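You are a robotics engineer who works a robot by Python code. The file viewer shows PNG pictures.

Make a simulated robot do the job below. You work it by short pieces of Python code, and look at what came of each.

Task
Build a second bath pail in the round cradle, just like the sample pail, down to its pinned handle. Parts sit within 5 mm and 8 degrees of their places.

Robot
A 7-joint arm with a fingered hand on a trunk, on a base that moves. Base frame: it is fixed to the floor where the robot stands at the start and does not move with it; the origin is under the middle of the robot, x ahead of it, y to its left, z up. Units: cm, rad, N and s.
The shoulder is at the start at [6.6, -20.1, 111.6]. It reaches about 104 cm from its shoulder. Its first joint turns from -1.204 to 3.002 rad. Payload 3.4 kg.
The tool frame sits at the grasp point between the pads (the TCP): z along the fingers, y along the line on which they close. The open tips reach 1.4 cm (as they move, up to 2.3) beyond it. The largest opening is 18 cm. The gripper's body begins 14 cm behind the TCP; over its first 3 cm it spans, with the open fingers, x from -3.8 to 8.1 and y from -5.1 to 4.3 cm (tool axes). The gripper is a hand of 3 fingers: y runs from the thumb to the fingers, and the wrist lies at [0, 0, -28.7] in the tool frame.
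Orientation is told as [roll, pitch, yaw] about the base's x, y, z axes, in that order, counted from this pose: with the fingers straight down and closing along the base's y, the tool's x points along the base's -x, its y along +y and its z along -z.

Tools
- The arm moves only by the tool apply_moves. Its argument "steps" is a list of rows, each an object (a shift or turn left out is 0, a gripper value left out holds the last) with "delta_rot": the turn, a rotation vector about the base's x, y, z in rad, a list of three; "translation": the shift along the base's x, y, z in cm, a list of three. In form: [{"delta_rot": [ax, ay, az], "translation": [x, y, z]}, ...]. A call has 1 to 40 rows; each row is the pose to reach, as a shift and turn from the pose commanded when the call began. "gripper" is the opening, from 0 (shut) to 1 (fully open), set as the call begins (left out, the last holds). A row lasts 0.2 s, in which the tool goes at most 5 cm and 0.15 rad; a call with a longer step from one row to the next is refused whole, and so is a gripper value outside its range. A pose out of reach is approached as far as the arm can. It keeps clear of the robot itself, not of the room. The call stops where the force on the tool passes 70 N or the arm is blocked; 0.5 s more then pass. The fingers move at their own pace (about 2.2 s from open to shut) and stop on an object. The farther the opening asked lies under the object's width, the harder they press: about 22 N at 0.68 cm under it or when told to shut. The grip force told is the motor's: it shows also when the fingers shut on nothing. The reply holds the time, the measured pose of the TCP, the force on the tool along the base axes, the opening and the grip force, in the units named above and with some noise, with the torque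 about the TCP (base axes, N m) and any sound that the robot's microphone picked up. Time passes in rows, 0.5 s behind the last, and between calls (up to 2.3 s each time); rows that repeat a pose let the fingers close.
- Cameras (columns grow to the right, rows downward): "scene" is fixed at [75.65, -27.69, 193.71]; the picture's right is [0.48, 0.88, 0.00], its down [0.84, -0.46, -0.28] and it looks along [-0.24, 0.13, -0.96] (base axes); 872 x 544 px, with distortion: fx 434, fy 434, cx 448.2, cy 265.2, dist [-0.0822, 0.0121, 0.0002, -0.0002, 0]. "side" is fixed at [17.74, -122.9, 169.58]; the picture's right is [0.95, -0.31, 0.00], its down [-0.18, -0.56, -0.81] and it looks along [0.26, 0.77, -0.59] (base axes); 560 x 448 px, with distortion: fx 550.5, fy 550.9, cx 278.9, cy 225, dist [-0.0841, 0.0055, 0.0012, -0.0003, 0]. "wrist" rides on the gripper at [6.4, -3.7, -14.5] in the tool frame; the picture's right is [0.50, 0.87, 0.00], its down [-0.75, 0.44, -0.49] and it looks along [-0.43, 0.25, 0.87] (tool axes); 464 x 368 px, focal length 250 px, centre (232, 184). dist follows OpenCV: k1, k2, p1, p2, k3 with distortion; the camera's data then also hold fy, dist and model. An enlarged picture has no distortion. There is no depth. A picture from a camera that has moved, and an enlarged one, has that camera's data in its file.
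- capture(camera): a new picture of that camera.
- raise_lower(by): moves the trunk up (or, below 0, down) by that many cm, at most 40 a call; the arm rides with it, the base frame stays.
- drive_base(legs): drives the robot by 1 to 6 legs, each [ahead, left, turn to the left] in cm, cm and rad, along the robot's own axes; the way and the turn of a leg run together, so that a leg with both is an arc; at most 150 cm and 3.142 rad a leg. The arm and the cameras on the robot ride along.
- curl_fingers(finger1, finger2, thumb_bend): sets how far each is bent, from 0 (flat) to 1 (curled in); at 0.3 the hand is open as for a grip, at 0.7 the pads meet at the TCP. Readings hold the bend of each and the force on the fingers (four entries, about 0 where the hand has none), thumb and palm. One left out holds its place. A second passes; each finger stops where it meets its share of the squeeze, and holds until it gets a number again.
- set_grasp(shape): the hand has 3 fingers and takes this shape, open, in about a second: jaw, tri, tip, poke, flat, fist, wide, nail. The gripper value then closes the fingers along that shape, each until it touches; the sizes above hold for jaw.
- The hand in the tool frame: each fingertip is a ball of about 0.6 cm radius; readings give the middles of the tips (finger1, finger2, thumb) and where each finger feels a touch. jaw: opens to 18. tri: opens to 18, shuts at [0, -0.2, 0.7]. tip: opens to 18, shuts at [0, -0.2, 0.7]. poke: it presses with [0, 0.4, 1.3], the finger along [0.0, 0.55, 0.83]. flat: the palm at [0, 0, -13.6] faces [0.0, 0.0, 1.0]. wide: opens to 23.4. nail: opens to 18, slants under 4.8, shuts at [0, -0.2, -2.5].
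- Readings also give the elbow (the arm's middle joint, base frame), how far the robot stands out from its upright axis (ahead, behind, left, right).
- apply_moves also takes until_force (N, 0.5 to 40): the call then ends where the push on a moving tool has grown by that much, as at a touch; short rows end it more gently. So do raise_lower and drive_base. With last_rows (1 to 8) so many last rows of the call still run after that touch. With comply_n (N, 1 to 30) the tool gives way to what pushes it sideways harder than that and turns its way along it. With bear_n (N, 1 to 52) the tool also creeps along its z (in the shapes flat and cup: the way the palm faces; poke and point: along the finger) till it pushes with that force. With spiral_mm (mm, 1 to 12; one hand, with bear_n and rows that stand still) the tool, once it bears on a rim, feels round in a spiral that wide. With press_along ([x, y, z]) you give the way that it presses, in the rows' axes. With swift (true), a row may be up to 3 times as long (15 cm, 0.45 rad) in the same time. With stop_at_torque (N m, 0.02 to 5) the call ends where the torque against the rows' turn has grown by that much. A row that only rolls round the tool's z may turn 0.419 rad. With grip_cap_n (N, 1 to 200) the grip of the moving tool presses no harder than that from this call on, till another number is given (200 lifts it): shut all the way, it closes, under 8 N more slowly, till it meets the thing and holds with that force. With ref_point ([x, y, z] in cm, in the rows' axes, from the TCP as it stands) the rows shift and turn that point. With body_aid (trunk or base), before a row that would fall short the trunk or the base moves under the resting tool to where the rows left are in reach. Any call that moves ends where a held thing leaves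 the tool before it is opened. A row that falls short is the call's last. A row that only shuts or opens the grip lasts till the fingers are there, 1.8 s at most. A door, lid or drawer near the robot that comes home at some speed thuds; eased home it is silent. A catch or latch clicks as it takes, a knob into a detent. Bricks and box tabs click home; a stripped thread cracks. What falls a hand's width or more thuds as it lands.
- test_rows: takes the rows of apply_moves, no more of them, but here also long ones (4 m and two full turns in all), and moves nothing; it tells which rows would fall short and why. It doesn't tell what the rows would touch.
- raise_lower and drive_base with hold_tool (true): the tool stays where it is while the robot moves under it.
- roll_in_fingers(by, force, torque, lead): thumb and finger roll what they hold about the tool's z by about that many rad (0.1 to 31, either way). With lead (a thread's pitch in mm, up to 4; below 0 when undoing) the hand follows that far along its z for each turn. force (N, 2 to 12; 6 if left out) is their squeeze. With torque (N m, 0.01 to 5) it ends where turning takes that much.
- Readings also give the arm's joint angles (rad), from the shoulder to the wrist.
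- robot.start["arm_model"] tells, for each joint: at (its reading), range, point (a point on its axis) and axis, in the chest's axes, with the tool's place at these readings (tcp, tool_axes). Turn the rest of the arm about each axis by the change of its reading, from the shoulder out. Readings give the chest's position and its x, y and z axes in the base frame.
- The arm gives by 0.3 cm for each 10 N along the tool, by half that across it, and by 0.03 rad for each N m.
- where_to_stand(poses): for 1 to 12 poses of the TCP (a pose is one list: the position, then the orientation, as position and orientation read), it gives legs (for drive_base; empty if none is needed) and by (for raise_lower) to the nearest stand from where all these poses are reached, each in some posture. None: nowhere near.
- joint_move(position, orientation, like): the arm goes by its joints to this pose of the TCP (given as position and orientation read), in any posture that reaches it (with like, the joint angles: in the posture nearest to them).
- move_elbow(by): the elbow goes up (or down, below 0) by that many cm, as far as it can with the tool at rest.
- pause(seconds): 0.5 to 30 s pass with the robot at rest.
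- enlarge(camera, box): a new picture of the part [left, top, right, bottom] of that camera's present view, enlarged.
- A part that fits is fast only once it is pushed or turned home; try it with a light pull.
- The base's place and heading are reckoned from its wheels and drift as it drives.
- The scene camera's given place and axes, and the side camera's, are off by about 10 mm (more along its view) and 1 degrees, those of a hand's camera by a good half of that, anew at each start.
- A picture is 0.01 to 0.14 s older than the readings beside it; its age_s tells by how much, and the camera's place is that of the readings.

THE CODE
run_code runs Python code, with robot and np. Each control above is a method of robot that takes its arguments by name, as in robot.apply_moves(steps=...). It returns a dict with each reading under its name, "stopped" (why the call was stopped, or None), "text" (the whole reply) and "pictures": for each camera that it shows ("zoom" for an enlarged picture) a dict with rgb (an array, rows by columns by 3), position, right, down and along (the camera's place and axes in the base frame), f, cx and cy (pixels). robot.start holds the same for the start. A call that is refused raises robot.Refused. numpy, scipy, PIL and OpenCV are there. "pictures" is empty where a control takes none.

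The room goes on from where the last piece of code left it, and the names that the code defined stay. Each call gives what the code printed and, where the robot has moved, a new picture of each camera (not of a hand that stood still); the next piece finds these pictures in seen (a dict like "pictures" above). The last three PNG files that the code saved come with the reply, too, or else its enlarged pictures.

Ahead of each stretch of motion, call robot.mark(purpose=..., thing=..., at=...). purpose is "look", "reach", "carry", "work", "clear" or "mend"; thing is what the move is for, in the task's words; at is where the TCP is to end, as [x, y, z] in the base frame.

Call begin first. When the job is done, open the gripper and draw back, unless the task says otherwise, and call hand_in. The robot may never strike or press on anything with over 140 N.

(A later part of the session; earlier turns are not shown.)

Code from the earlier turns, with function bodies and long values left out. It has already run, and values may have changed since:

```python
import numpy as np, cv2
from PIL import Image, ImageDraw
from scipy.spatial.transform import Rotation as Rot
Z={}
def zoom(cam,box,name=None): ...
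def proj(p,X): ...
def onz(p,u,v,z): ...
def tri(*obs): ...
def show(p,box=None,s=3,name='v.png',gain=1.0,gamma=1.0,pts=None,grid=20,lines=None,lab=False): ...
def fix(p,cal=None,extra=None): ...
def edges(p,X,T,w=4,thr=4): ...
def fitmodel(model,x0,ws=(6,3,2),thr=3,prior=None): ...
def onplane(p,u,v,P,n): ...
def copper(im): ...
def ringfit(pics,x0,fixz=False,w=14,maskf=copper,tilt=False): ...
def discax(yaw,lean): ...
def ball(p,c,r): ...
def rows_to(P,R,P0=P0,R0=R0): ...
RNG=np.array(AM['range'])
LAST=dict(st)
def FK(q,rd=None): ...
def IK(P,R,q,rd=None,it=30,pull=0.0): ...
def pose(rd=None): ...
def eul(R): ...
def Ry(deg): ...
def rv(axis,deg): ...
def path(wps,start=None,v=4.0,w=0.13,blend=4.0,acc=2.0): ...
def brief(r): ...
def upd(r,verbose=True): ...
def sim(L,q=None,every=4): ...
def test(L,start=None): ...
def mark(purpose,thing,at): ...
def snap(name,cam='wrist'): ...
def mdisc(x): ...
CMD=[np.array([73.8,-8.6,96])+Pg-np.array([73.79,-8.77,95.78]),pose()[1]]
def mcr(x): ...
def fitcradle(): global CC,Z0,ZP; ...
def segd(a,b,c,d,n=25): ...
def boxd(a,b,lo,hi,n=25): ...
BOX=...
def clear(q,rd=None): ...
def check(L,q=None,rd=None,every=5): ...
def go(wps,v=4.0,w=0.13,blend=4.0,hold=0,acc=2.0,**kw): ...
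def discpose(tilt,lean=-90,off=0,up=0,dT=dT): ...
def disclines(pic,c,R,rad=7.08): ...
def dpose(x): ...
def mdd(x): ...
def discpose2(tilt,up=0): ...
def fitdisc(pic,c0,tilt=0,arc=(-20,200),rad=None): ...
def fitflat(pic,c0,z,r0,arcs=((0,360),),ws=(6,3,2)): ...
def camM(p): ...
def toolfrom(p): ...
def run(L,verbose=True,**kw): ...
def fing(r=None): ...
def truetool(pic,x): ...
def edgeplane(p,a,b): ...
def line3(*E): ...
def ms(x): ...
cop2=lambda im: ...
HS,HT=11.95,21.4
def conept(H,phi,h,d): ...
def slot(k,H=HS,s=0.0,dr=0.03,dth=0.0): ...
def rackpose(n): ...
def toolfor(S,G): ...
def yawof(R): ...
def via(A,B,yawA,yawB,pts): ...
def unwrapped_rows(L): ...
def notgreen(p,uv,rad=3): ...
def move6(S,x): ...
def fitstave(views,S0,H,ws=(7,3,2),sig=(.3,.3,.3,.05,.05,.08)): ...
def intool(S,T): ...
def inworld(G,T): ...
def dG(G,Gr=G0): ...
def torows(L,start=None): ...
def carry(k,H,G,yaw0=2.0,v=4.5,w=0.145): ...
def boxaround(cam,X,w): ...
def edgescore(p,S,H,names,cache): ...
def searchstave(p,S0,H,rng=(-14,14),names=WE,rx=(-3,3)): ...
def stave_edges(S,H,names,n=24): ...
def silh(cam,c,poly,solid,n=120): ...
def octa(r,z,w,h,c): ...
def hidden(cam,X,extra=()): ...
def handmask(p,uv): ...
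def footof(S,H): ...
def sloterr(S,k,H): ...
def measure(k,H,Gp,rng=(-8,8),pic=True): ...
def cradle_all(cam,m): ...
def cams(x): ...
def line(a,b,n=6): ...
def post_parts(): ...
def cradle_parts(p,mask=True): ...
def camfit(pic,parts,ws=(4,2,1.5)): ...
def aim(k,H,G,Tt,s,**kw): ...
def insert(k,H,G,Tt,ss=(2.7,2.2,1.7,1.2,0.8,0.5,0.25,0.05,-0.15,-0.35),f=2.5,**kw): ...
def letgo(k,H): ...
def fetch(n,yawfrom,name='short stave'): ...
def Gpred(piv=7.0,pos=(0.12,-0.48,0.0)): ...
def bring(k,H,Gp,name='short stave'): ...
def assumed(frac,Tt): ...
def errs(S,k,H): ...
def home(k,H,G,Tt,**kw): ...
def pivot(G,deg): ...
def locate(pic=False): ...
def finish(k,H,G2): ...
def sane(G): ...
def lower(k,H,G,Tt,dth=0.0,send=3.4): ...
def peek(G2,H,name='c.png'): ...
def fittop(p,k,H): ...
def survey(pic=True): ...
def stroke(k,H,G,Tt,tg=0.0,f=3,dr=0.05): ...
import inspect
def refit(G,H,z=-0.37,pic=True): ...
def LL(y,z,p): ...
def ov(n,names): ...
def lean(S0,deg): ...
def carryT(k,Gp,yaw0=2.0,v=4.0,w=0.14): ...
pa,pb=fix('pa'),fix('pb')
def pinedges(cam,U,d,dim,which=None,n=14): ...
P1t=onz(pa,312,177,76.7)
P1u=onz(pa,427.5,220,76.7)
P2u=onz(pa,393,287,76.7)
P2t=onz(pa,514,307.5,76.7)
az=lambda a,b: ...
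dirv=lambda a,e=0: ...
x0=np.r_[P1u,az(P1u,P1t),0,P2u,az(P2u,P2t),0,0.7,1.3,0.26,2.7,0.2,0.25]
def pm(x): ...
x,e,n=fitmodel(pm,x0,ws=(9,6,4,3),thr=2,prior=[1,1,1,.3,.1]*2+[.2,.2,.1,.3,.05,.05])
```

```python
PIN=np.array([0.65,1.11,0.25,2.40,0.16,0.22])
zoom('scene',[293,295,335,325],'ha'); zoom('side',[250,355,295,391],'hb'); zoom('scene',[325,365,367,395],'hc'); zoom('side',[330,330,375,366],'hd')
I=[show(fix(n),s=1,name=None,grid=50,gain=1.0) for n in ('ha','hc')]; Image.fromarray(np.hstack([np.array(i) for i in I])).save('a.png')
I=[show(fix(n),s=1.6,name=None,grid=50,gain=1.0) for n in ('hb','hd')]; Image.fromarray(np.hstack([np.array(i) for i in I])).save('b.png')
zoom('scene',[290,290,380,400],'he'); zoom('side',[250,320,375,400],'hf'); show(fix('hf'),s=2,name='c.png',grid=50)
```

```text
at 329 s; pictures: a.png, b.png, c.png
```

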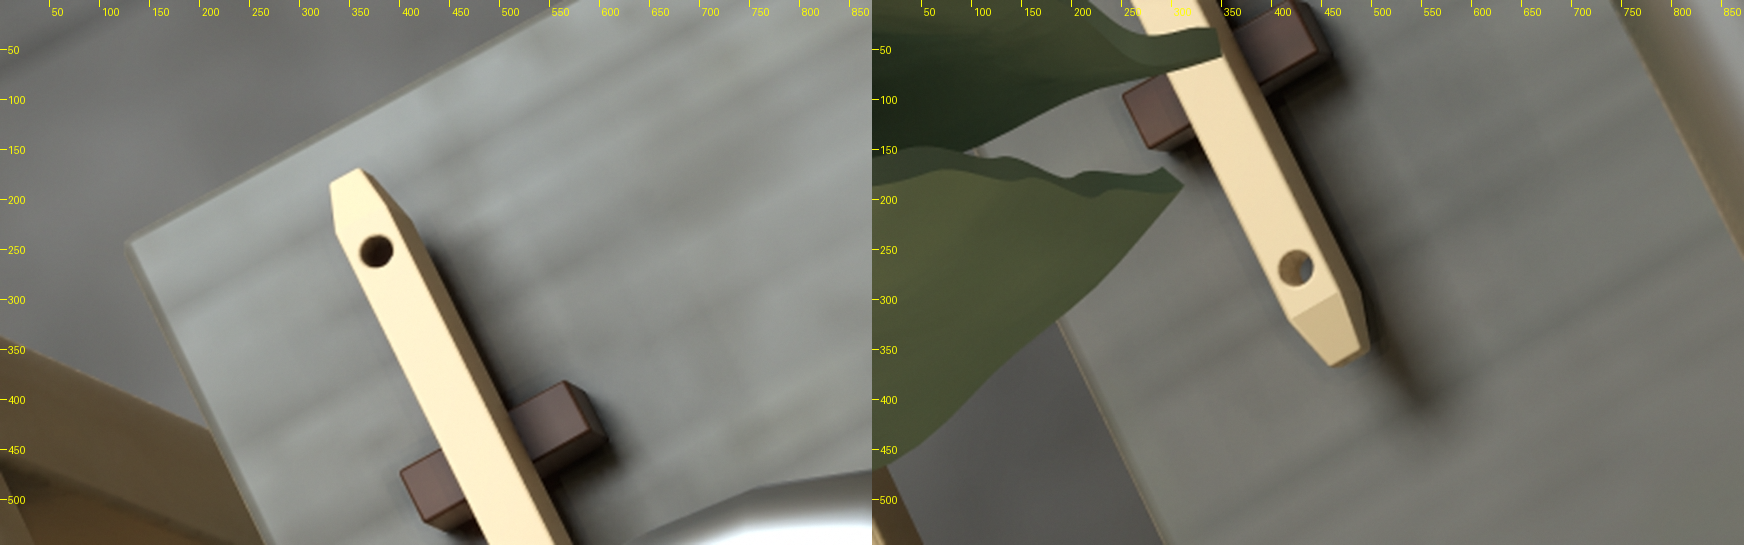

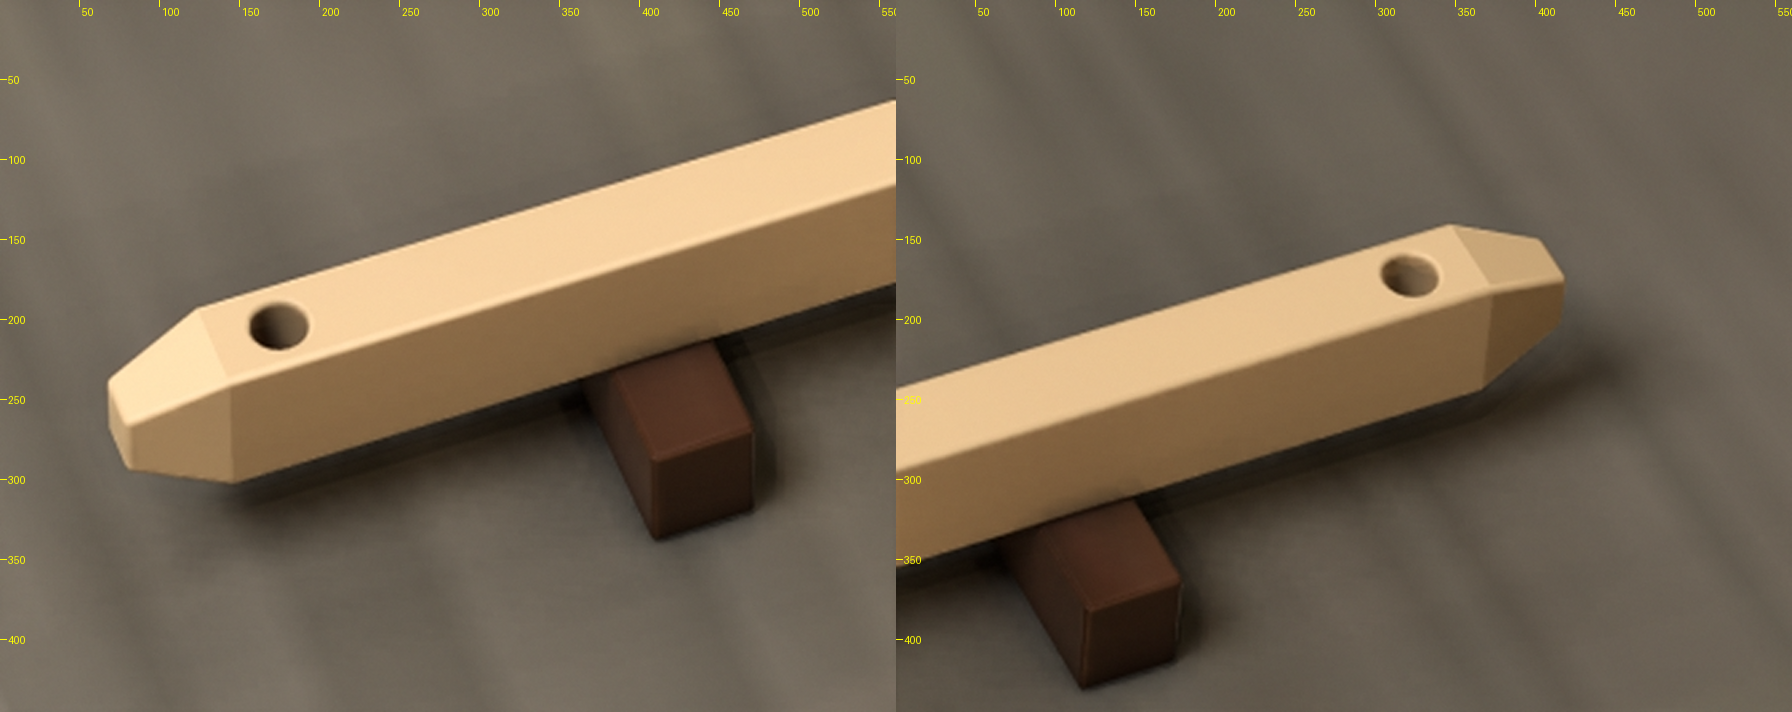

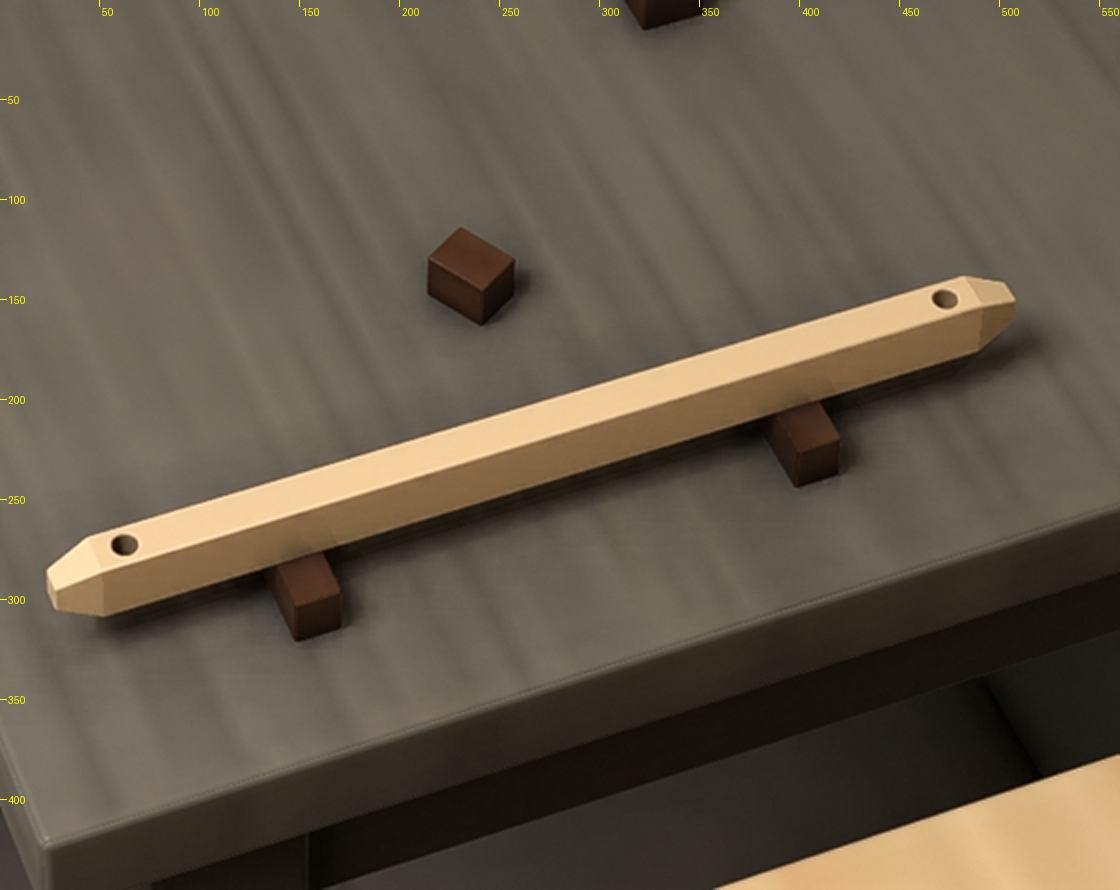

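```python
def hverts(dim):
    L,lt,w,h,wt,ht=dim[:6]; ring=lambda x,a,b:[[x,a,b],[x,-a,b],[x,-a,-b],[x,a,-b]]
    return np.array(ring(-L,wt,ht)+ring(-L+lt,w,h)+ring(L-lt,w,h)+ring(L,wt,ht),float)
HF=[[0,1,2,3],[12,13,14,15]]+[[4*i+j,4*i+(j+1)%4,4*i+4+(j+1)%4,4*i+4+j] for i in range(3) for j in range(4)]
HE={}
for fi,f in enumerate(HF):
    for a,b in zip(f,f[1:]+f[:1]): HE.setdefault((min(a,b),max(a,b)),[]).append(fi)
def hsel(cam,S,dim,crease=True):
    V=hverts(dim); c=S[1].T@(cam-S[0]); vis=[]
    for f in HF:
        n=np.cross(V[f[1]]-V[f[0]],V[f[2]]-V[f[0]]); m=V[f].mean(0); n*=np.sign(n@m)/np.linalg.norm(n); vis.append(n@(c-m)/np.linalg.norm(c-m))
    return [e for e,(a,b) in HE.items() if (vis[a]>0)!=(vis[b]>0) or (crease and min(vis[a],vis[b])>0.15)]
def hedges(S,dim,sel,holes=True,xr=(-99,99)):
    V=hverts(dim); out=[]
    for a,b in sel:
        long=(a//4==1 and b//4==2); t=np.linspace(0.01,0.99,70)[:,None] if long else np.linspace(0.2,0.8,6)[:,None]
        X=V[a]+t*(V[b]-V[a]); X0=hverts(HD)[a]+t*(hverts(HD)[b]-hverts(HD)[a]); k=(X0[:,0]>xr[0])&(X0[:,0]<xr[1]); T=(V[b]-V[a])/np.linalg.norm(V[b]-V[a])
        if k.sum(): out.append((X[k]@S[1].T+S[0],np.tile(S[1]@T,(k.sum(),1))))
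    if holes:
        an=np.linspace(0,2*np.pi,20,endpoint=False)
        for sg in (-1,1):
            if xr[0]<sg*10.65<xr[1]: out.append((np.c_[sg*dim[6]+dim[7]*np.cos(an),dim[7]*np.sin(an),dim[3]+0*an]@S[1].T+S[0],np.c_[-np.sin(an),np.cos(an),0*an]@S[1].T))
    return out
H1,e1=tri((fix('ha'),376.5,251.5),(fix('hb'),279/1.6,326/1.6)); H2,e2=tri((fix('hc'),424,268.5),(fix('hd'),(1410-896)/1.6,275.5/1.6)); print(H1,H2,e1,e2,np.linalg.norm(H2-H1))
HD=np.array([12.75,1.35,0.5,0.82,0.3,0.4,10.65,0.33]); HS0=((H1+H2)/2-[0,0,0.82],rv([0,0,1],np.degrees(az(H1,H2))))
XR={'ha':(-99,-7.3),'hb':(-99,-7.5),'hc':(8,99),'hd':(7.5,99)}; SEL={n:hsel(fix(n)['position'],HS0,HD) for n in XR}
hm=lambda x:[(n,X,T) for n in XR for X,T in hedges(move6(HS0,x[:6]),HD+x[6:],SEL[n],xr=XR[n])]
x,e,n=fitmodel(hm,np.zeros(14),ws=(8,5,3,2),thr=2,prior=[.5]*3+[.05]*3+[.3]*8); HS0=move6(HS0,x[:6]); HD=HD+x[6:]; print(HS0[0],np.degrees(Rot.from_matrix(HS0[1]).as_rotvec()),HD,e,n)
ov=lambda n,s:np.array(show(fix(n),s=s,name=None,grid=0,lines=[proj(fix(n),X) for X,_ in hedges(HS0,HD,SEL[n],xr=XR[n])]))
Image.fromarray(np.hstack([ov('ha',1),ov('hc',1)])).save('a.png'); Image.fromarray(np.hstack([ov('hb',1.6),ov('hd',1.6)])).save('b.png')
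```

```text
[ 38.784 -50.529  79.068] [ 60.096 -49.806  79.074] [0.0, 0.0] [0.0, 0.0] 21.325013099486796
[ 49.444 -50.162  78.25 ] [ 0.442 -0.002  1.942] [12.86   1.448  0.536  0.806  0.248  0.187 10.665  0.313] 0.2597444930295002 330
at 329 s; pictures: a.png, b.png
```

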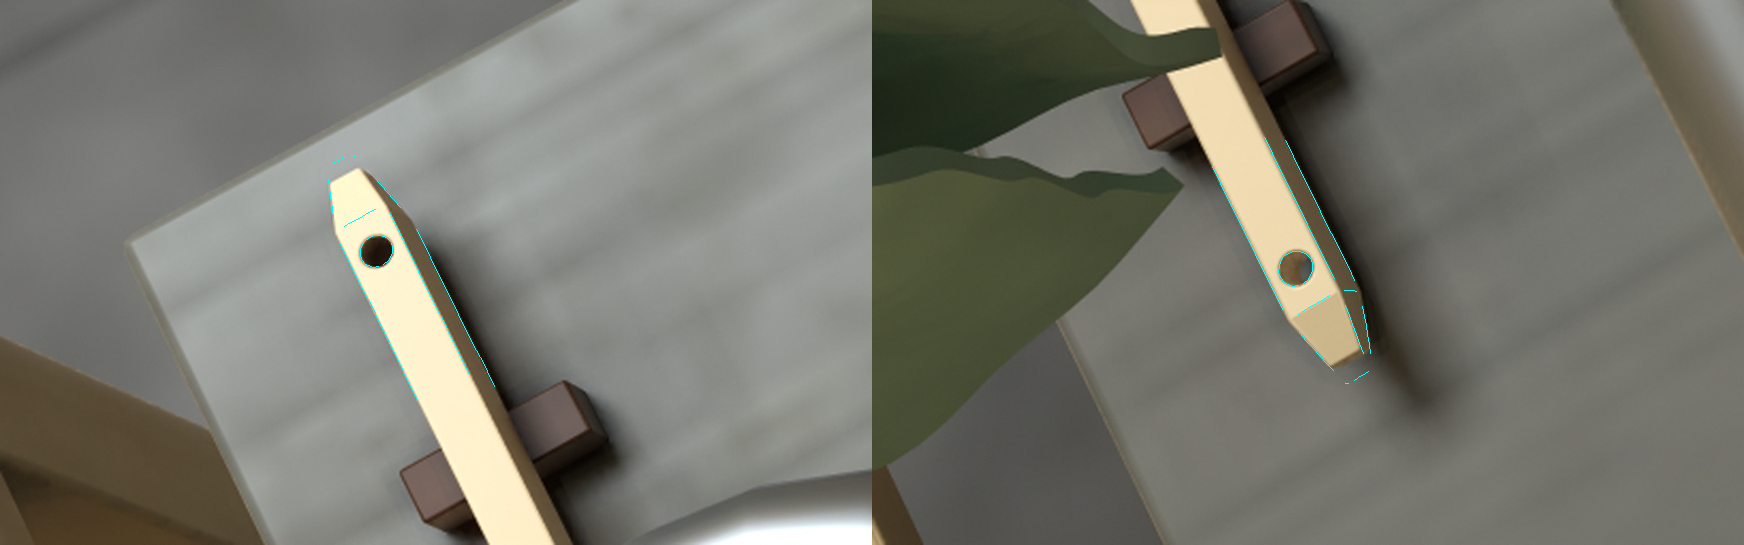

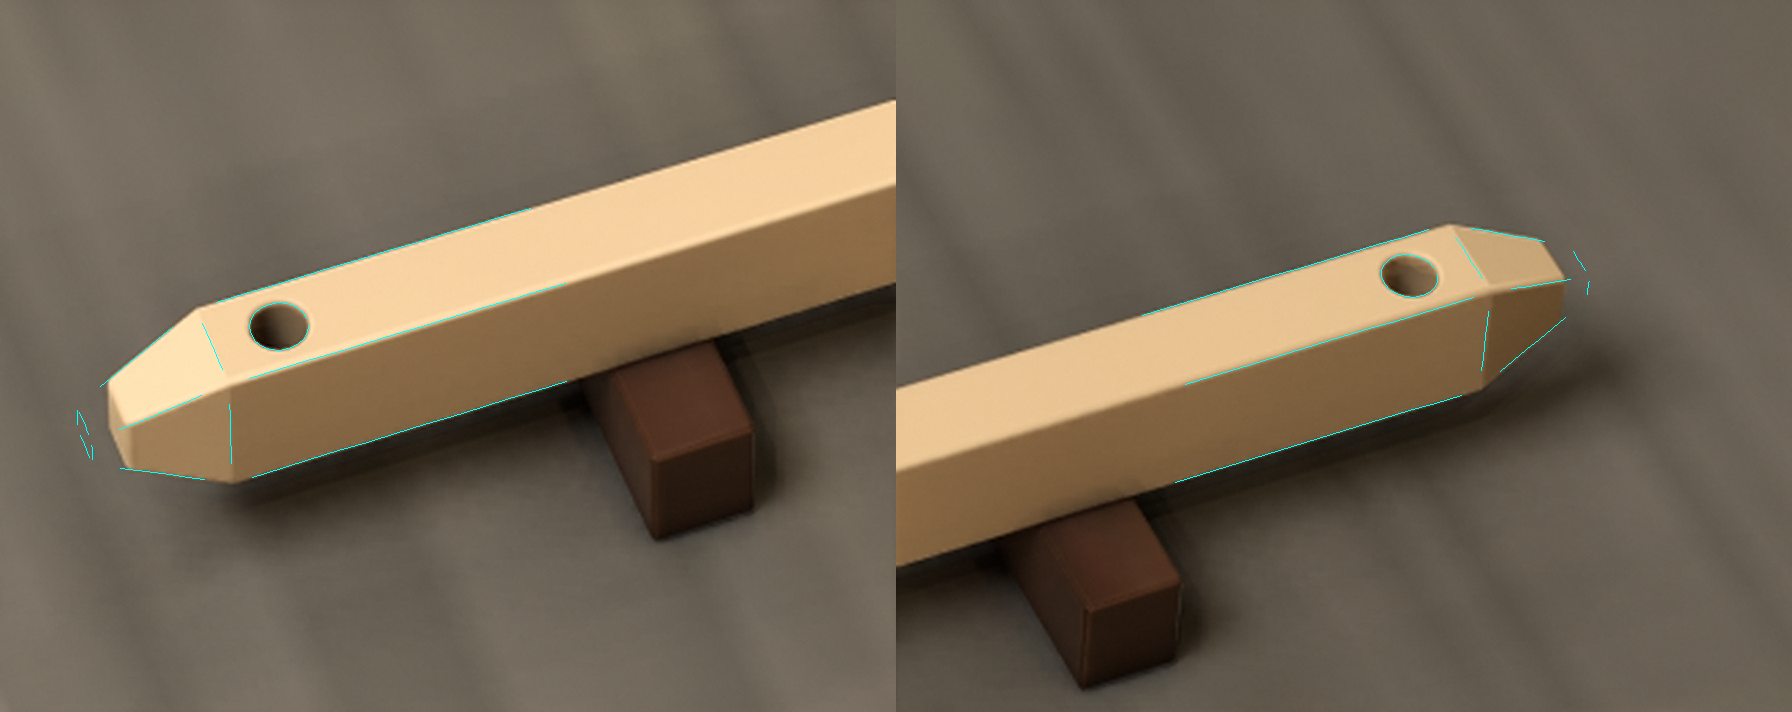

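```python
HD=np.array([12.46,1.05,0.54,0.81,0.33,0.36,10.665,0.313])
x,e,n=fitmodel(hm,np.zeros(14),ws=(6,4,3,2),thr=2,prior=[.5]*3+[.05]*3+[.3]*8); HS0=move6(HS0,x[:6]); HD=HD+x[6:]; print(HS0[0],np.degrees(Rot.from_matrix(HS0[1]).as_rotvec()),HD,e,n)
Image.fromarray(np.vstack([np.hstack([ov('ha',1),ov('hc',1)])[100:450,:1700],np.hstack([ov('hb',1.6),ov('hd',1.6)])[180:560,:1700]])).save('a.png')
ps=fix('he'); 
for nm,(u,v) in dict(b1=(404,306),b2=(357,279),b3=(395,349),b4=(442,377),b5=(392,407)).items():
    p=fix(dict(seen['scene'],cam='scene')) if 'cam' not in seen['scene'] else fix(seen['scene']); print(nm,onz(p,u,v,77.0))
print([ (j['range']) for j in robot.start['arm_model']['joints']] if 'joints' in robot.start['arm_model'] else robot.start['arm_model'])
```

```text
[ 49.446 -50.162  78.249] [ 0.45  -0.007  1.945] [12.501  1.089  0.536  0.805  0.315  0.353 10.665  0.313] 0.2625738619451139 382
b1 [ 49.601 -27.874  77.   ]
b2 [ 36.716 -35.976  77.   ]
b3 [ 58.784 -35.137  77.   ]
b4 [ 70.98  -27.569  77.   ]
b5 [ 71.626 -42.386  77.   ]
{'at': [2.02179, -0.26232, -1.03987, 1.55439, 1.87536, -2.00992, 0.39078], 'range': [[-1.15192, 2.96706], [-0.40143, 2.56563], [-2.56563, 2.56563], [0.03491, 2.51327], [-2.86234, 2.86234], [-2.00713, 2.00713], [-3.00197, 3.00197]], 'point': [[1.58, -12.56, 0.02], [1.58, -20.05, 0.02], [11.6, -17.06, 4.92], [33.61, -7.4, 17.48], [31.77, 2.91, 22.95], [27.95, 25.66, 32.72], [28.84, 25.65, 27.29]], 'axis': [[-0.0001, -1.0, 0.0004], [0.4392, -0.0004, -0.8984], [0.8677, 0.2594, 0.4241], [-0.2609, -0.4886, 0.8326], [-0.4089, 0.8372, 0.3632], [0.9125, 0.3809, 0.1493], [0.1617, -0.0008, -0.9868]], 'slides': [False, False, False, False, False, False, False], 'tcp': [32.6, 25.64, 4.37], 'tool_axes': [[-0.9868, 0.0, -0.1617], [0.0002, 1.0, -0.0007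], [0.1617, -0.0008, -0.9868]]}
at 329 s; pictures: a.png
```

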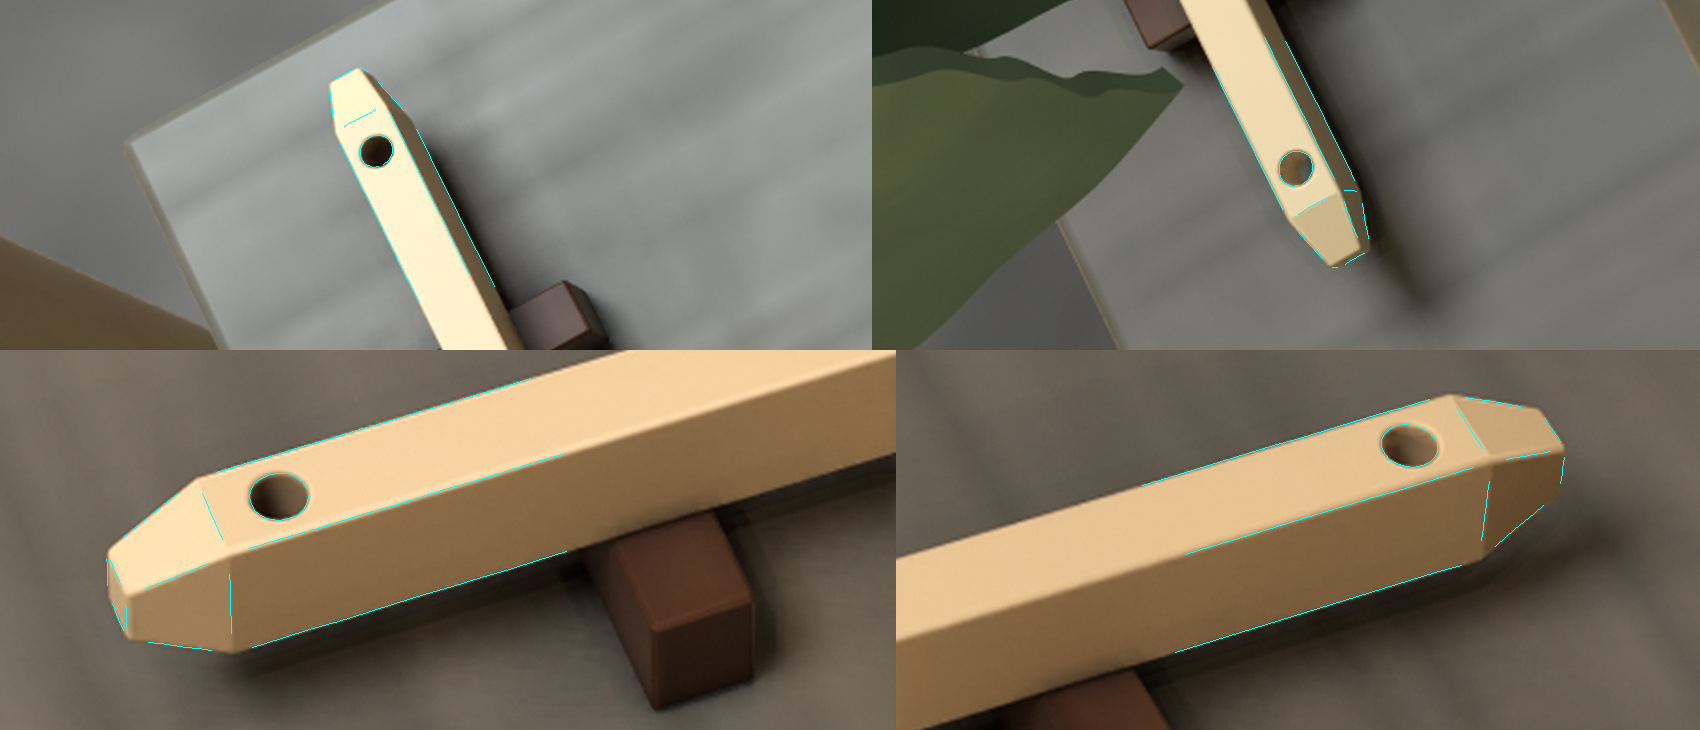

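```python
BOX.pop('tall',None); BOX['pail']=([39.5,-21.4,75],[57.9,-3,89.4]); BOX['tallA']=([46.2,-22.3,89],[51.2,-20.6,98.8]); BOX['tallB']=([46.2,-3.7,89],[50.6,-2,98.8])
def lin(A,B,n,ya,yb): return [(np.array(A)+(np.array(B)-np.array(A))*f,Ry(ya+(yb-ya)*f)) for f in np.linspace(0,1,n)]
q0=np.array(LAST['joint angles'])
for nm,y0,y1 in (('thumb rear',-88.05,-178.25),('finger1 rear',31.95,-58.25)):
    print(nm)
    L=lin([48.4,-3.3,103],[39.56,-50.5,95],20,-178.25,y0)+lin([39.56,-50.5,95],[39.56,-50.5,79],6,y0,y0)
    q=check(L,q=q0,every=25)
    L=lin([39.56,-50.5,79],[40,-32,103],10,y0,y0)+lin([40,-32,103],[47.7,20.6,103],20,y0,y1)+lin([47.7,20.6,103],[47.7,20.6,97],3,y1,y1)+lin([47.7,20.6,97],[48.35,-0.9,97],10,y1,y1)
    q=check(L,q=q,every=8)
def Rh(azd,el=0.0,roll=0.0):
    "hand pointing along azimuth azd, sloping down by el, thumb on top"
    z=dirv(np.radians(azd),-np.radians(el)); x=np.cross([0,0,-1.],z); x/=np.linalg.norm(x); return np.c_[x,np.cross(z,x),z]@rv([0,0,1],roll)
def sols(P,R,rd=None,n=150):
    rs=np.random.RandomState(0); out=[]
    for _ in range(n):
        q,e=IK(np.array(P,float),R,RNG[:,0]+rs.rand(7)*(RNG[:,1]-RNG[:,0]),rd,it=60)
        if e<1e-3: out.append((np.minimum(q-RNG[:,0],RNG[:,1]-q).min(),q))
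    return sorted(out,key=lambda a:-a[0])
for P,azs in (([48.3,0.2,100.3],(-60,-45,-30,-15,0)),([49.0,-23.6,100.3],(91.75,75,60))):
    for a in azs:
        s=sols(P,Rh(a),n=80); print(P,a,len(s))
        seenb=set()
        for m,q in s:
            key=(q[5]>0,q[2]>0)
            if key in seenb: continue
            seenb.add(key); pts=FK(q)[2]; c=clear(q); print('    m%.2f'%m,q.round(2),'elb',pts[3].round(0),'wr',pts[5].round(0),{k:round(float(d),1) for k,d in c.items() if d<4})
```

```text
thumb rear
0 [ 48.4  -3.3 103. ] [ 2.08  0.48 -1.98  2.07  1.89 -1.24  2.98] elb [ 34. -36. 142.] wr [ 48.  -3. 132.] 0.000
25 [ 39.6 -50.5  79. ] [ 1.72  1.49 -2.25  1.99  1.33 -1.07  0.52] elb [  8. -59. 125.] wr [ 40. -50. 108.] 0.000
{'hand-bench': 6.0}
0 [ 39.6 -50.5  79. ] [ 1.72  1.49 -2.25  1.99  1.33 -1.07  0.52] elb [  8. -59. 125.] wr [ 40. -50. 108.] 0.000
8 [ 40.  -34.1 100.3] [ 2.04  1.4  -1.97  2.38  1.65 -1.54  0.94] elb [ 12. -58. 130.] wr [ 40. -34. 129.] 0.000
16 [ 42.4 -15.4 103. ] [ 2.03  0.89 -1.89  2.36  1.78 -1.4   1.87] elb [ 27. -48. 137.] wr [ 42. -15. 132.] 0.000
24 [ 45.7   6.8 103. ] [ 1.98  0.28 -1.83  2.    1.86 -1.3   2.75] elb [ 38. -28. 140.] wr [ 46.   7. 132.] 0.000
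32 [47.7 20.6 97. ] [ 2.12 -0.24 -2.13  1.58  2.2  -0.98  3.  ] elb [ 35.  -9. 144.] wr [ 48.  21. 126.] 0.000
40 [48.2  3.9 97. ] [ 2.2   0.14 -2.24  1.97  2.03 -0.89  2.99] elb [ 35. -23. 147.] wr [ 48.   4. 126.] 0.000
42 [48.4 -0.9 97. ] [ 2.19  0.27 -2.25  2.04  1.95 -0.92  2.98] elb [ 35. -28. 146.] wr [ 48.  -1. 126.] 0.000
{'hand-bench': 6.0}
finger1 rear
0 [ 48.4  -3.3 103. ] [ 2.08  0.48 -1.98  2.07  1.89 -1.24  2.98] elb [ 34. -36. 142.] wr [ 48.  -3. 132.] 0.000
25 [ 39.6 -50.5  79. ] [ 1.52  1.5  -2.04  1.99  1.32 -1.09 -1.57] elb [  8. -59. 125.] wr [ 40. -51. 108.] 0.000
{'hand-bench': 6.0}
0 [ 39.6 -50.5  79. ] [ 1.52  1.5  -2.04  1.99  1.32 -1.09 -1.57] elb [  8. -59. 125.] wr [ 40. -51. 108.] 0.000
8 [ 40.  -34.1 100.3] [ 1.84  1.41 -1.76  2.38  1.64 -1.58 -1.16] elb [ 12. -58. 128.] wr [ 40. -34. 129.] 0.000
16 [ 42.4 -15.4 103. ] [ 1.86  0.92 -1.71  2.36  1.74 -1.51 -0.21] elb [ 28. -49. 133.] wr [ 42. -15. 132.] 0.000
24 [ 45.7   6.8 103. ] [ 1.84  0.31 -1.69  2.    1.77 -1.44  0.69] elb [ 39. -29. 136.] wr [ 46.   7. 132.] 0.000
32 [47.7 20.6 97. ] [ 1.76 -0.06 -1.77  1.61  1.73 -1.36  1.09] elb [ 40. -15. 133.] wr [ 48.  21. 126.] 0.000
40 [48.2  3.9 97. ] [ 1.81  0.36 -1.83  1.99  1.68 -1.33  1.04] elb [ 39. -31. 134.] wr [ 48.   4. 126.] 0.000
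42 [48.4 -0.9 97. ] [ 1.82  0.47 -1.85  2.06  1.67 -1.33  0.99] elb [ 38. -35. 134.] wr [ 48.  -1. 126.] 0.000
{'hand-bench': 6.0}
[48.3, 0.2, 100.3] -60 34
    m0.03 [ 0.24 -0.38 -0.93  1.59  1.32  1.96  1.07] elb [12. -4. 93.] wr [ 34.  25. 100.] {}
    m0.01 [ 0.29 -0.38 -0.89  1.19 -1.63 -1.99 -1.66] elb [14. -4. 94.] wr [ 34.  25. 100.] {}
[48.3, 0.2, 100.3] -45 33
    m0.17 [ 0.19 -0.19 -1.05  1.86  1.47  1.83  1.01] elb [ 10. -10.  90.] wr [ 28.  21. 100.] {}
    m0.13 [ 0.25 -0.19 -1.07  1.46 -1.52 -1.88 -1.75] elb [ 12. -10.  91.] wr [ 28.  21. 100.] {}
[48.3, 0.2, 100.3] -30 35
    m0.36 [ 0.07 -0.05 -1.04  2.1   1.59  1.57  0.98] elb [  6. -16.  89.] wr [ 23.  15. 100.] {}
    m0.33 [ 0.09 -0.07 -1.05  1.7  -1.55 -1.57 -1.8 ] elb [  7. -15.  89.] wr [ 23.  15. 100.] {}
[48.3, 0.2, 100.3] -15 33
    m0.53 [ 0.13  0.17 -1.17  1.91 -1.38 -1.48 -1.8 ] elb [  8. -24.  89.] wr [ 21.   8. 100.] {}
    m0.22 [-0.15  0.03 -0.88  2.29  1.73  1.15  0.92] elb [ -2. -19.  89.] wr [ 21.   8. 100.] {}
[48.3, 0.2, 100.3] 0 30
    m0.44 [-0.24  0.13 -0.8   2.07 -1.45 -0.81 -1.89] elb [ -5. -23.  89.] wr [ 20.   0. 100.] {}
    m0.13 [-0.55 -0.24 -0.37  2.38  2.49  0.31  0.22] elb [-15. -10.  94.] wr [ 20.   0. 100.] {}
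[49.0, -23.6, 100.3] 91.75 32
    m0.56 [ 1.13  1.17 -1.82  1.33  0.08  1.45 -2.27] elb [ 18. -55. 118.] wr [ 50. -52. 100.] {'fore-towel': 2.6, 'hand-towel': 3.1}
    m0.27 [ 0.31  0.7   0.1   1.47  2.27 -1.74  1.84] elb [ 14. -45. 100.] wr [ 50. -52. 100.] {'fore-towel': 2.6, 'hand-towel': 3.1}
    m0.16 [ 0.35  0.6   0.01  1.14 -1.02  1.85 -1.61] elb [ 16. -42.  98.] wr [ 50. -52. 100.] {'fore-towel': 2.6, 'hand-towel': 3.1}
    m0.10 [ 0.6   1.09 -0.67  1.39  2.76 -1.48  1.47] elb [ 15. -54. 112.] wr [ 50. -52. 100.] {'fore-towel': 2.6, 'hand-towel': 3.1}
[49.0, -23.6, 100.3] 75 33
    m0.80 [ 0.34  1.28 -0.92  1.6  -0.02  1.09 -2.2 ] elb [  9. -56. 115.] wr [ 42. -51. 100.] {}
    m0.59 [ 0.04  0.71  0.04  1.45 -0.86  1.42 -1.62] elb [  6. -45.  98.] wr [ 42. -51. 100.] {}
    m0.56 [-0.    0.78  0.22  1.76  2.3  -1.34  1.83] elb [  5. -48. 100.] wr [ 42. -51. 100.] {}
    m0.01 [ 1.84  1.17 -2.55  1.51 -2.62 -1.22  0.78] elb [ 19. -55. 128.] wr [ 42. -51. 100.] {}
[49.0, -23.6, 100.3] 60 45
    m0.83 [-0.17  0.59  0.23  1.68 -0.97  1.17 -1.54] elb [ -0. -42.  95.] wr [ 35. -48. 100.] {}
    m0.77 [-0.26  0.89 -0.01  1.74 -0.57  0.92 -1.81] elb [ -1. -50. 103.] wr [ 35. -48. 100.] {}
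    m0.52 [-0.27  0.8   0.32  1.99  2.28 -0.96  1.84] elb [ -2. -49. 101.] wr [ 35. -48. 100.] {}
    m0.03 [ 0.8   1.47 -1.3   1.79 -2.83 -0.82  0.88] elb [  8. -58. 123.] wr [ 35. -48. 100.] {}
at 329 s; pictures: none, as the robot has not moved
```

```python
def family(P,R,rd=None,n=160,side=None):
    s=sols(P,R,rd,n); out=[]
    for m,q in s:
        pts=FK(q,rd)[2]; sh,el,wr=pts[1],pts[3],pts[5]; u=(wr-sh)/np.linalg.norm(wr-sh); up=np.array([0,0,1.])-u*u[2]; up/=np.linalg.norm(up); rt=np.cross(u,up)
        out.append((np.degrees(np.arctan2((el-sh)@rt,(el-sh)@up))%360,m,q,el))
    return sorted(out,key=lambda a:a[0])
for a in (-40,-30,-20):
    print('az',a); last=-99
    for sw,m,q,el in family([48.3,0.2,100.3],Rh(a),n=260):
        if q[5]<0 and sw-last>7: last=sw; print('   sw %.0f m%.2f'%(sw,m),q.round(2),el.round(0))
for a in (91.75,80):
    print('az',a); last=-99
    for sw,m,q,el in family([49,-23.6,100.3],Rh(a),n=200):
        if q[5]<0 and sw-last>12: last=sw; print('   sw %.0f m%.2f'%(sw,m),q.round(2),el.round(0))
```

```text
az -40
   sw 159 m0.00 [ 0.38 -0.07 -1.28  1.55 -1.31 -2.01 -1.73] [ 17. -15.  92.]
   sw 168 m0.13 [ 0.27 -0.11 -1.16  1.55 -1.44 -1.88 -1.76] [ 13. -13.  90.]
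   sw 175 m0.23 [ 0.19 -0.15 -1.07  1.55 -1.54 -1.78 -1.77] [ 10. -12.  90.]
   sw 189 m0.15 [ 0.04 -0.25 -0.9   1.55 -1.72 -1.59 -1.76] [ 5. -8. 90.]
   sw 196 m0.09 [-0.04 -0.31 -0.82  1.55 -1.82 -1.49 -1.74] [ 2. -6. 91.]
   sw 204 m0.02 [-0.12 -0.38 -0.73  1.56 -1.93 -1.38 -1.71] [-0. -4. 92.]
az -30
   sw 149 m0.00 [ 0.47  0.08 -1.44  1.72 -1.18 -2.01 -1.71] [ 20. -20.  92.]
   sw 164 m0.21 [ 0.28  0.02 -1.24  1.71 -1.37 -1.8  -1.78] [ 13. -18.  90.]
   sw 171 m0.32 [ 0.18 -0.02 -1.14  1.71 -1.47 -1.68 -1.79] [ 10. -16.  89.]
   sw 179 m0.33 [ 0.09 -0.07 -1.05  1.7  -1.55 -1.57 -1.8 ] [  7. -15.  89.]
   sw 187 m0.27 [-0.01 -0.13 -0.95  1.71 -1.65 -1.46 -1.8 ] [  3. -13.  89.]
   sw 196 m0.19 [-0.11 -0.21 -0.84  1.71 -1.77 -1.31 -1.78] [ -0. -10.  90.]
   sw 207 m0.09 [-0.23 -0.31 -0.73  1.72 -1.91 -1.16 -1.73] [-4. -6. 92.]
   sw 215 m0.01 [-0.31 -0.39 -0.65  1.73 -2.03 -1.04 -1.68] [-6. -4. 93.]
az -20
   sw 138 m0.00 [ 0.59  0.21 -1.62  1.87 -1.04 -2.01 -1.63] [ 23. -25.  94.]
   sw 147 m0.13 [ 0.45  0.2  -1.48  1.86 -1.16 -1.88 -1.7 ] [ 19. -25.  92.]
   sw 155 m0.25 [ 0.33  0.17 -1.36  1.86 -1.26 -1.76 -1.75] [ 15. -24.  90.]
   sw 165 m0.40 [ 0.2   0.13 -1.22  1.85 -1.37 -1.61 -1.79] [ 10. -22.  89.]
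   sw 173 m0.48 [ 0.1   0.08 -1.12  1.85 -1.45 -1.49 -1.81] [  7. -20.  89.]
   sw 181 m0.42 [ 0.    0.02 -1.02  1.85 -1.53 -1.37 -1.82] [  3. -18.  88.]
   sw 188 m0.37 [-0.08 -0.03 -0.94  1.85 -1.6  -1.27 -1.82] [  0. -16.  89.]
   sw 205 m0.21 [-0.27 -0.2  -0.75  1.85 -1.8  -1.   -1.78] [ -6. -11.  91.]
   sw 212 m0.13 [-0.35 -0.27 -0.67  1.86 -1.91 -0.88 -1.74] [-8. -8. 92.]
   sw 221 m0.03 [-0.44 -0.37 -0.59  1.87 -2.05 -0.75 -1.66] [-11.  -5.  94.]
az 91.75
   sw 34 m0.00 [ 1.75  0.93 -2.57  1.21 -2.64 -1.57  0.83] [ 27. -50. 128.]
   sw 47 m0.03 [ 1.63  1.05 -2.26  1.25 -2.84 -1.5   0.96] [ 24. -52. 126.]
   sw 87 m0.00 [ 0.74  1.14 -0.89  1.37  2.86 -1.46  1.39] [ 16. -54. 114.]
   sw 136 m0.27 [ 0.31  0.7   0.1   1.47  2.27 -1.74  1.84] [ 14. -45. 100.]
   sw 148 m0.16 [ 0.32  0.58  0.24  1.49  2.15 -1.85  1.93] [ 15. -42.  97.]
   sw 160 m0.04 [ 0.35  0.45  0.38  1.5   2.04 -1.97  2.  ] [ 16. -38.  95.]
az 80
   sw 40 m0.00 [ 1.82  1.1  -2.57  1.42 -2.62 -1.33  0.79] [ 22. -54. 129.]
   sw 55 m0.00 [ 1.58  1.23 -2.13  1.46 -2.86 -1.25  0.96] [ 18. -56. 125.]
   sw 88 m0.00 [ 0.38  1.21 -0.55  1.58  2.86 -1.21  1.4 ] [ 10. -56. 114.]
   sw 129 m0.55 [ 0.09  0.77  0.17  1.67  2.3  -1.46  1.83] [  8. -47. 100.]
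   sw 148 m0.35 [ 0.14  0.54  0.37  1.7   2.1  -1.65  1.98] [  9. -41.  95.]
   sw 163 m0.19 [ 0.2   0.39  0.5   1.71  1.97 -1.82  2.06] [ 12. -36.  93.]
   sw 175 m0.05 [ 0.27  0.26  0.61  1.72  1.87 -1.96  2.11] [ 14. -32.  92.]
at 329 s; pictures: none, as the robot has not moved
```

```python
hx=HS0[1][:,0]*[1,1,0]; hx/=np.linalg.norm(hx); YH=np.degrees(np.arctan2(hx[1],hx[0]))-90
PgH=HS0[0]+hx*(-12.5+2.6)+[0,0,0.70]; print(PgH,YH)
ch=[([48.4,-3.3,102.5],Ry(-178.25)),([43,-28,102],Ry(-125)),(PgH+[0,0,8],Ry(YH)),(PgH,Ry(YH)),(PgH+[0,0,4],Ry(YH)),([40,-32,103],Ry(-95)),([44,-5,103],Ry(-135)),([47.7,21,102],Ry(-178.25)),([47.7,21,96.9],Ry(-179)),([48.35,-1,96.9],Ry(-179)),([48.35,0,103],Ry(-178)),([56,-12,103],Ry(-60)),([59,-22,92],Ry(42)),([57.7,-22.5,77.5],Ry(42)),([62,-26,79],Ry(-20)),([62,-26,77.5],Ry(70)),([62,-22,104],Ry(62)),([55,-5,106],Rh(-30,50)),([48.3,0.2,103],Rh(-30)),([48.3,0.2,100.3],Rh(-30))]
ch=[(np.array(p,float),r) for p,r in ch]
for n in (10,16,20):
    try: print(n,robot.test_rows(steps=torows(ch[:n]))['text'],'\n')
    except Exception as e: print(n,e)
```

```text
[ 39.551 -50.498  78.949] -88.05549111758502
10 every row is in reach
fingertips at the last pose, as now bent (base frame): [[49.5, -1.3, 96.3], [46.8, -1.5, 96.3], [48.2, 0.5, 96.2]] 

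16 every row is in reach
fingertips at the last pose, as now bent (base frame): [[60.8, -26.8, 76.9], [61.7, -24.2, 76.9], [63.1, -26.2, 76.8]] 

20 would fall short: row 19, 20 (row 19: joint 2, 6 at its end (1 is at the shoulder); short by 1.4 cm and 0.209 rad; another posture of the arm reaches the last pose; with body_aid the robot looks for a place from which the rows are in reach)
fingertips at the last pose, as now bent (base frame): [[48.1, -1.0, 99.8], [49.5, 1.3, 99.7], [48.8, 0.0, 101.7]]
at 329 s; pictures: scene, wrist, side
```

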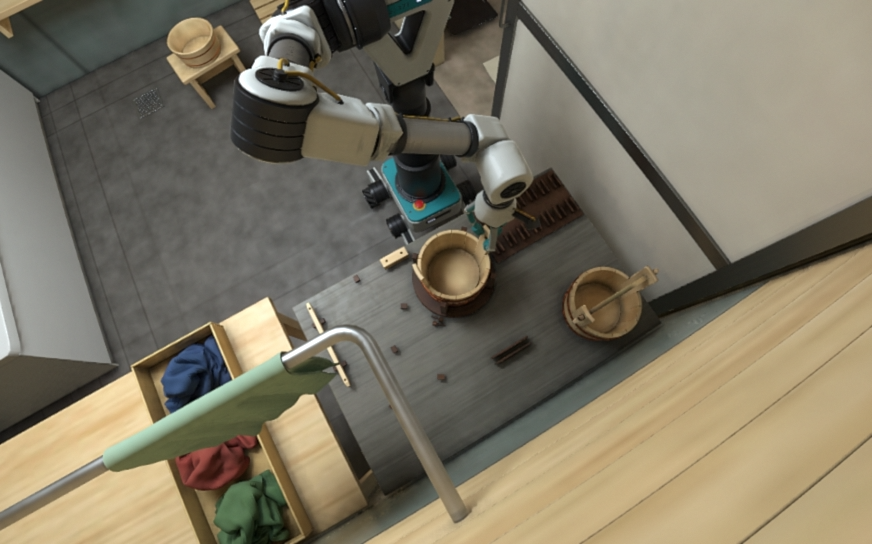

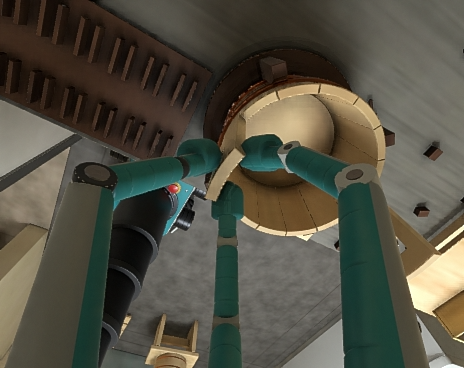

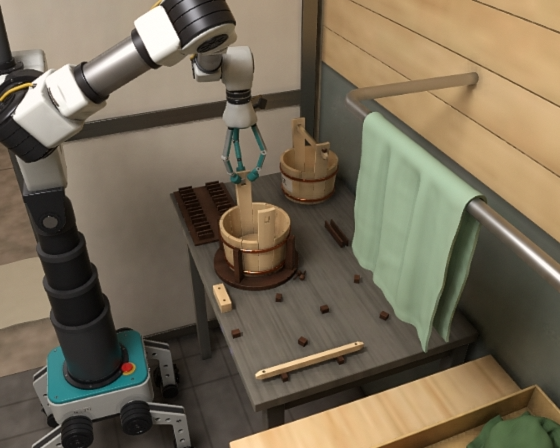

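```python
OPEN=5.85/23.4
letgo(0,HT); mark('reach','handle',PgH); A=CMD[0].copy(); Rg=Ry(YH)
wp=via(CMD[1],Rg,-178.25,YH,[(A+[-0.5,-0.5,1.5],0.04),([44,-18,103],0.4),([41,-32,100],0.7),([39.7,-47,88],0.96)])+[(PgH+[0,0,5],Rg),(PgH+[0,0,2],Rg,2.0)]
L=path(wp,start=tuple(CMD),v=4.5,w=0.14,blend=4,acc=1.5)+[(PgH+[0,0,s],Rg) for s in (1.3,0.7,0.25,0)]
print(len(L)); check(L,every=0); t=test(L); print(t)
if t.startswith('every'):
    r=run(L,grip_cap_n=12); fing(); print(r['elbow'],r['joint angles'])
    zoom('wrist',[140,80,340,260],'wh'); p=fix('wh')
    show(p,s=2,name='a.png',grid=0,lines=[proj(p,X) for X,_ in hedges(HS0,HD,hsel(p['position'],HS0,HD),xr=(-99,-2))])
survey()
```

```text
22
{'hand-bench': 5.9}
every row is in reach
fingertips at the last pose, as now bent (base frame): [[41.1, -47.1, 78.4], [41.3, -53.3, 78.4], [35.8, -50.4, 78.4]]
t 335.9 P [ 39.41 -50.3   79.11] O [  0.06  -0.06 -88.12] F [-0.9, -0.1, 0.4] M [-0.03, 0.02, 0.03] w 5.97 ff 0.2 stop None
   err [0.009 0.018 0.161] [-0.06 -0.06 -0.07]
   tips [[3.06, 1.73, 0.81], [-3.09, 1.77, 0.67], [0.04, -3.59, 0.7]] ff [0.0, 0.0, 0.0, 0.1, 0.1, 0.0] touch None bend [0.57, 0.57, 0.57] meanF None
[8.04, -58.36, 125.48] [1.784, 1.506, -2.304, 2.026, 1.312, -1.082, 0.55]
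 k0 r+0.09 t+0.03 | k1 r-0.00 t+0.12 | k2 r+0.07 t+0.05 | k3 r+0.12 t+0.01 | k4 r+0.14 t-0.03 | k5 r+0.16 t-0.12 | k6 r+0.12 t-0.29 | k7 r+0.21 t-0.07 | k8 r-0.00 t-0.14 | k9 r-0.03 t-0.03 | k10 r-0.05 t-0.04 | k11 r-0.06 t-0.17 | k12 r+0.01 t-0.06 | k13 r-0.01 t+0.00 |
  bottom moved [0.058 0.009] 68
at 336 s; pictures: scene, wrist, side, a.png, b.png
```

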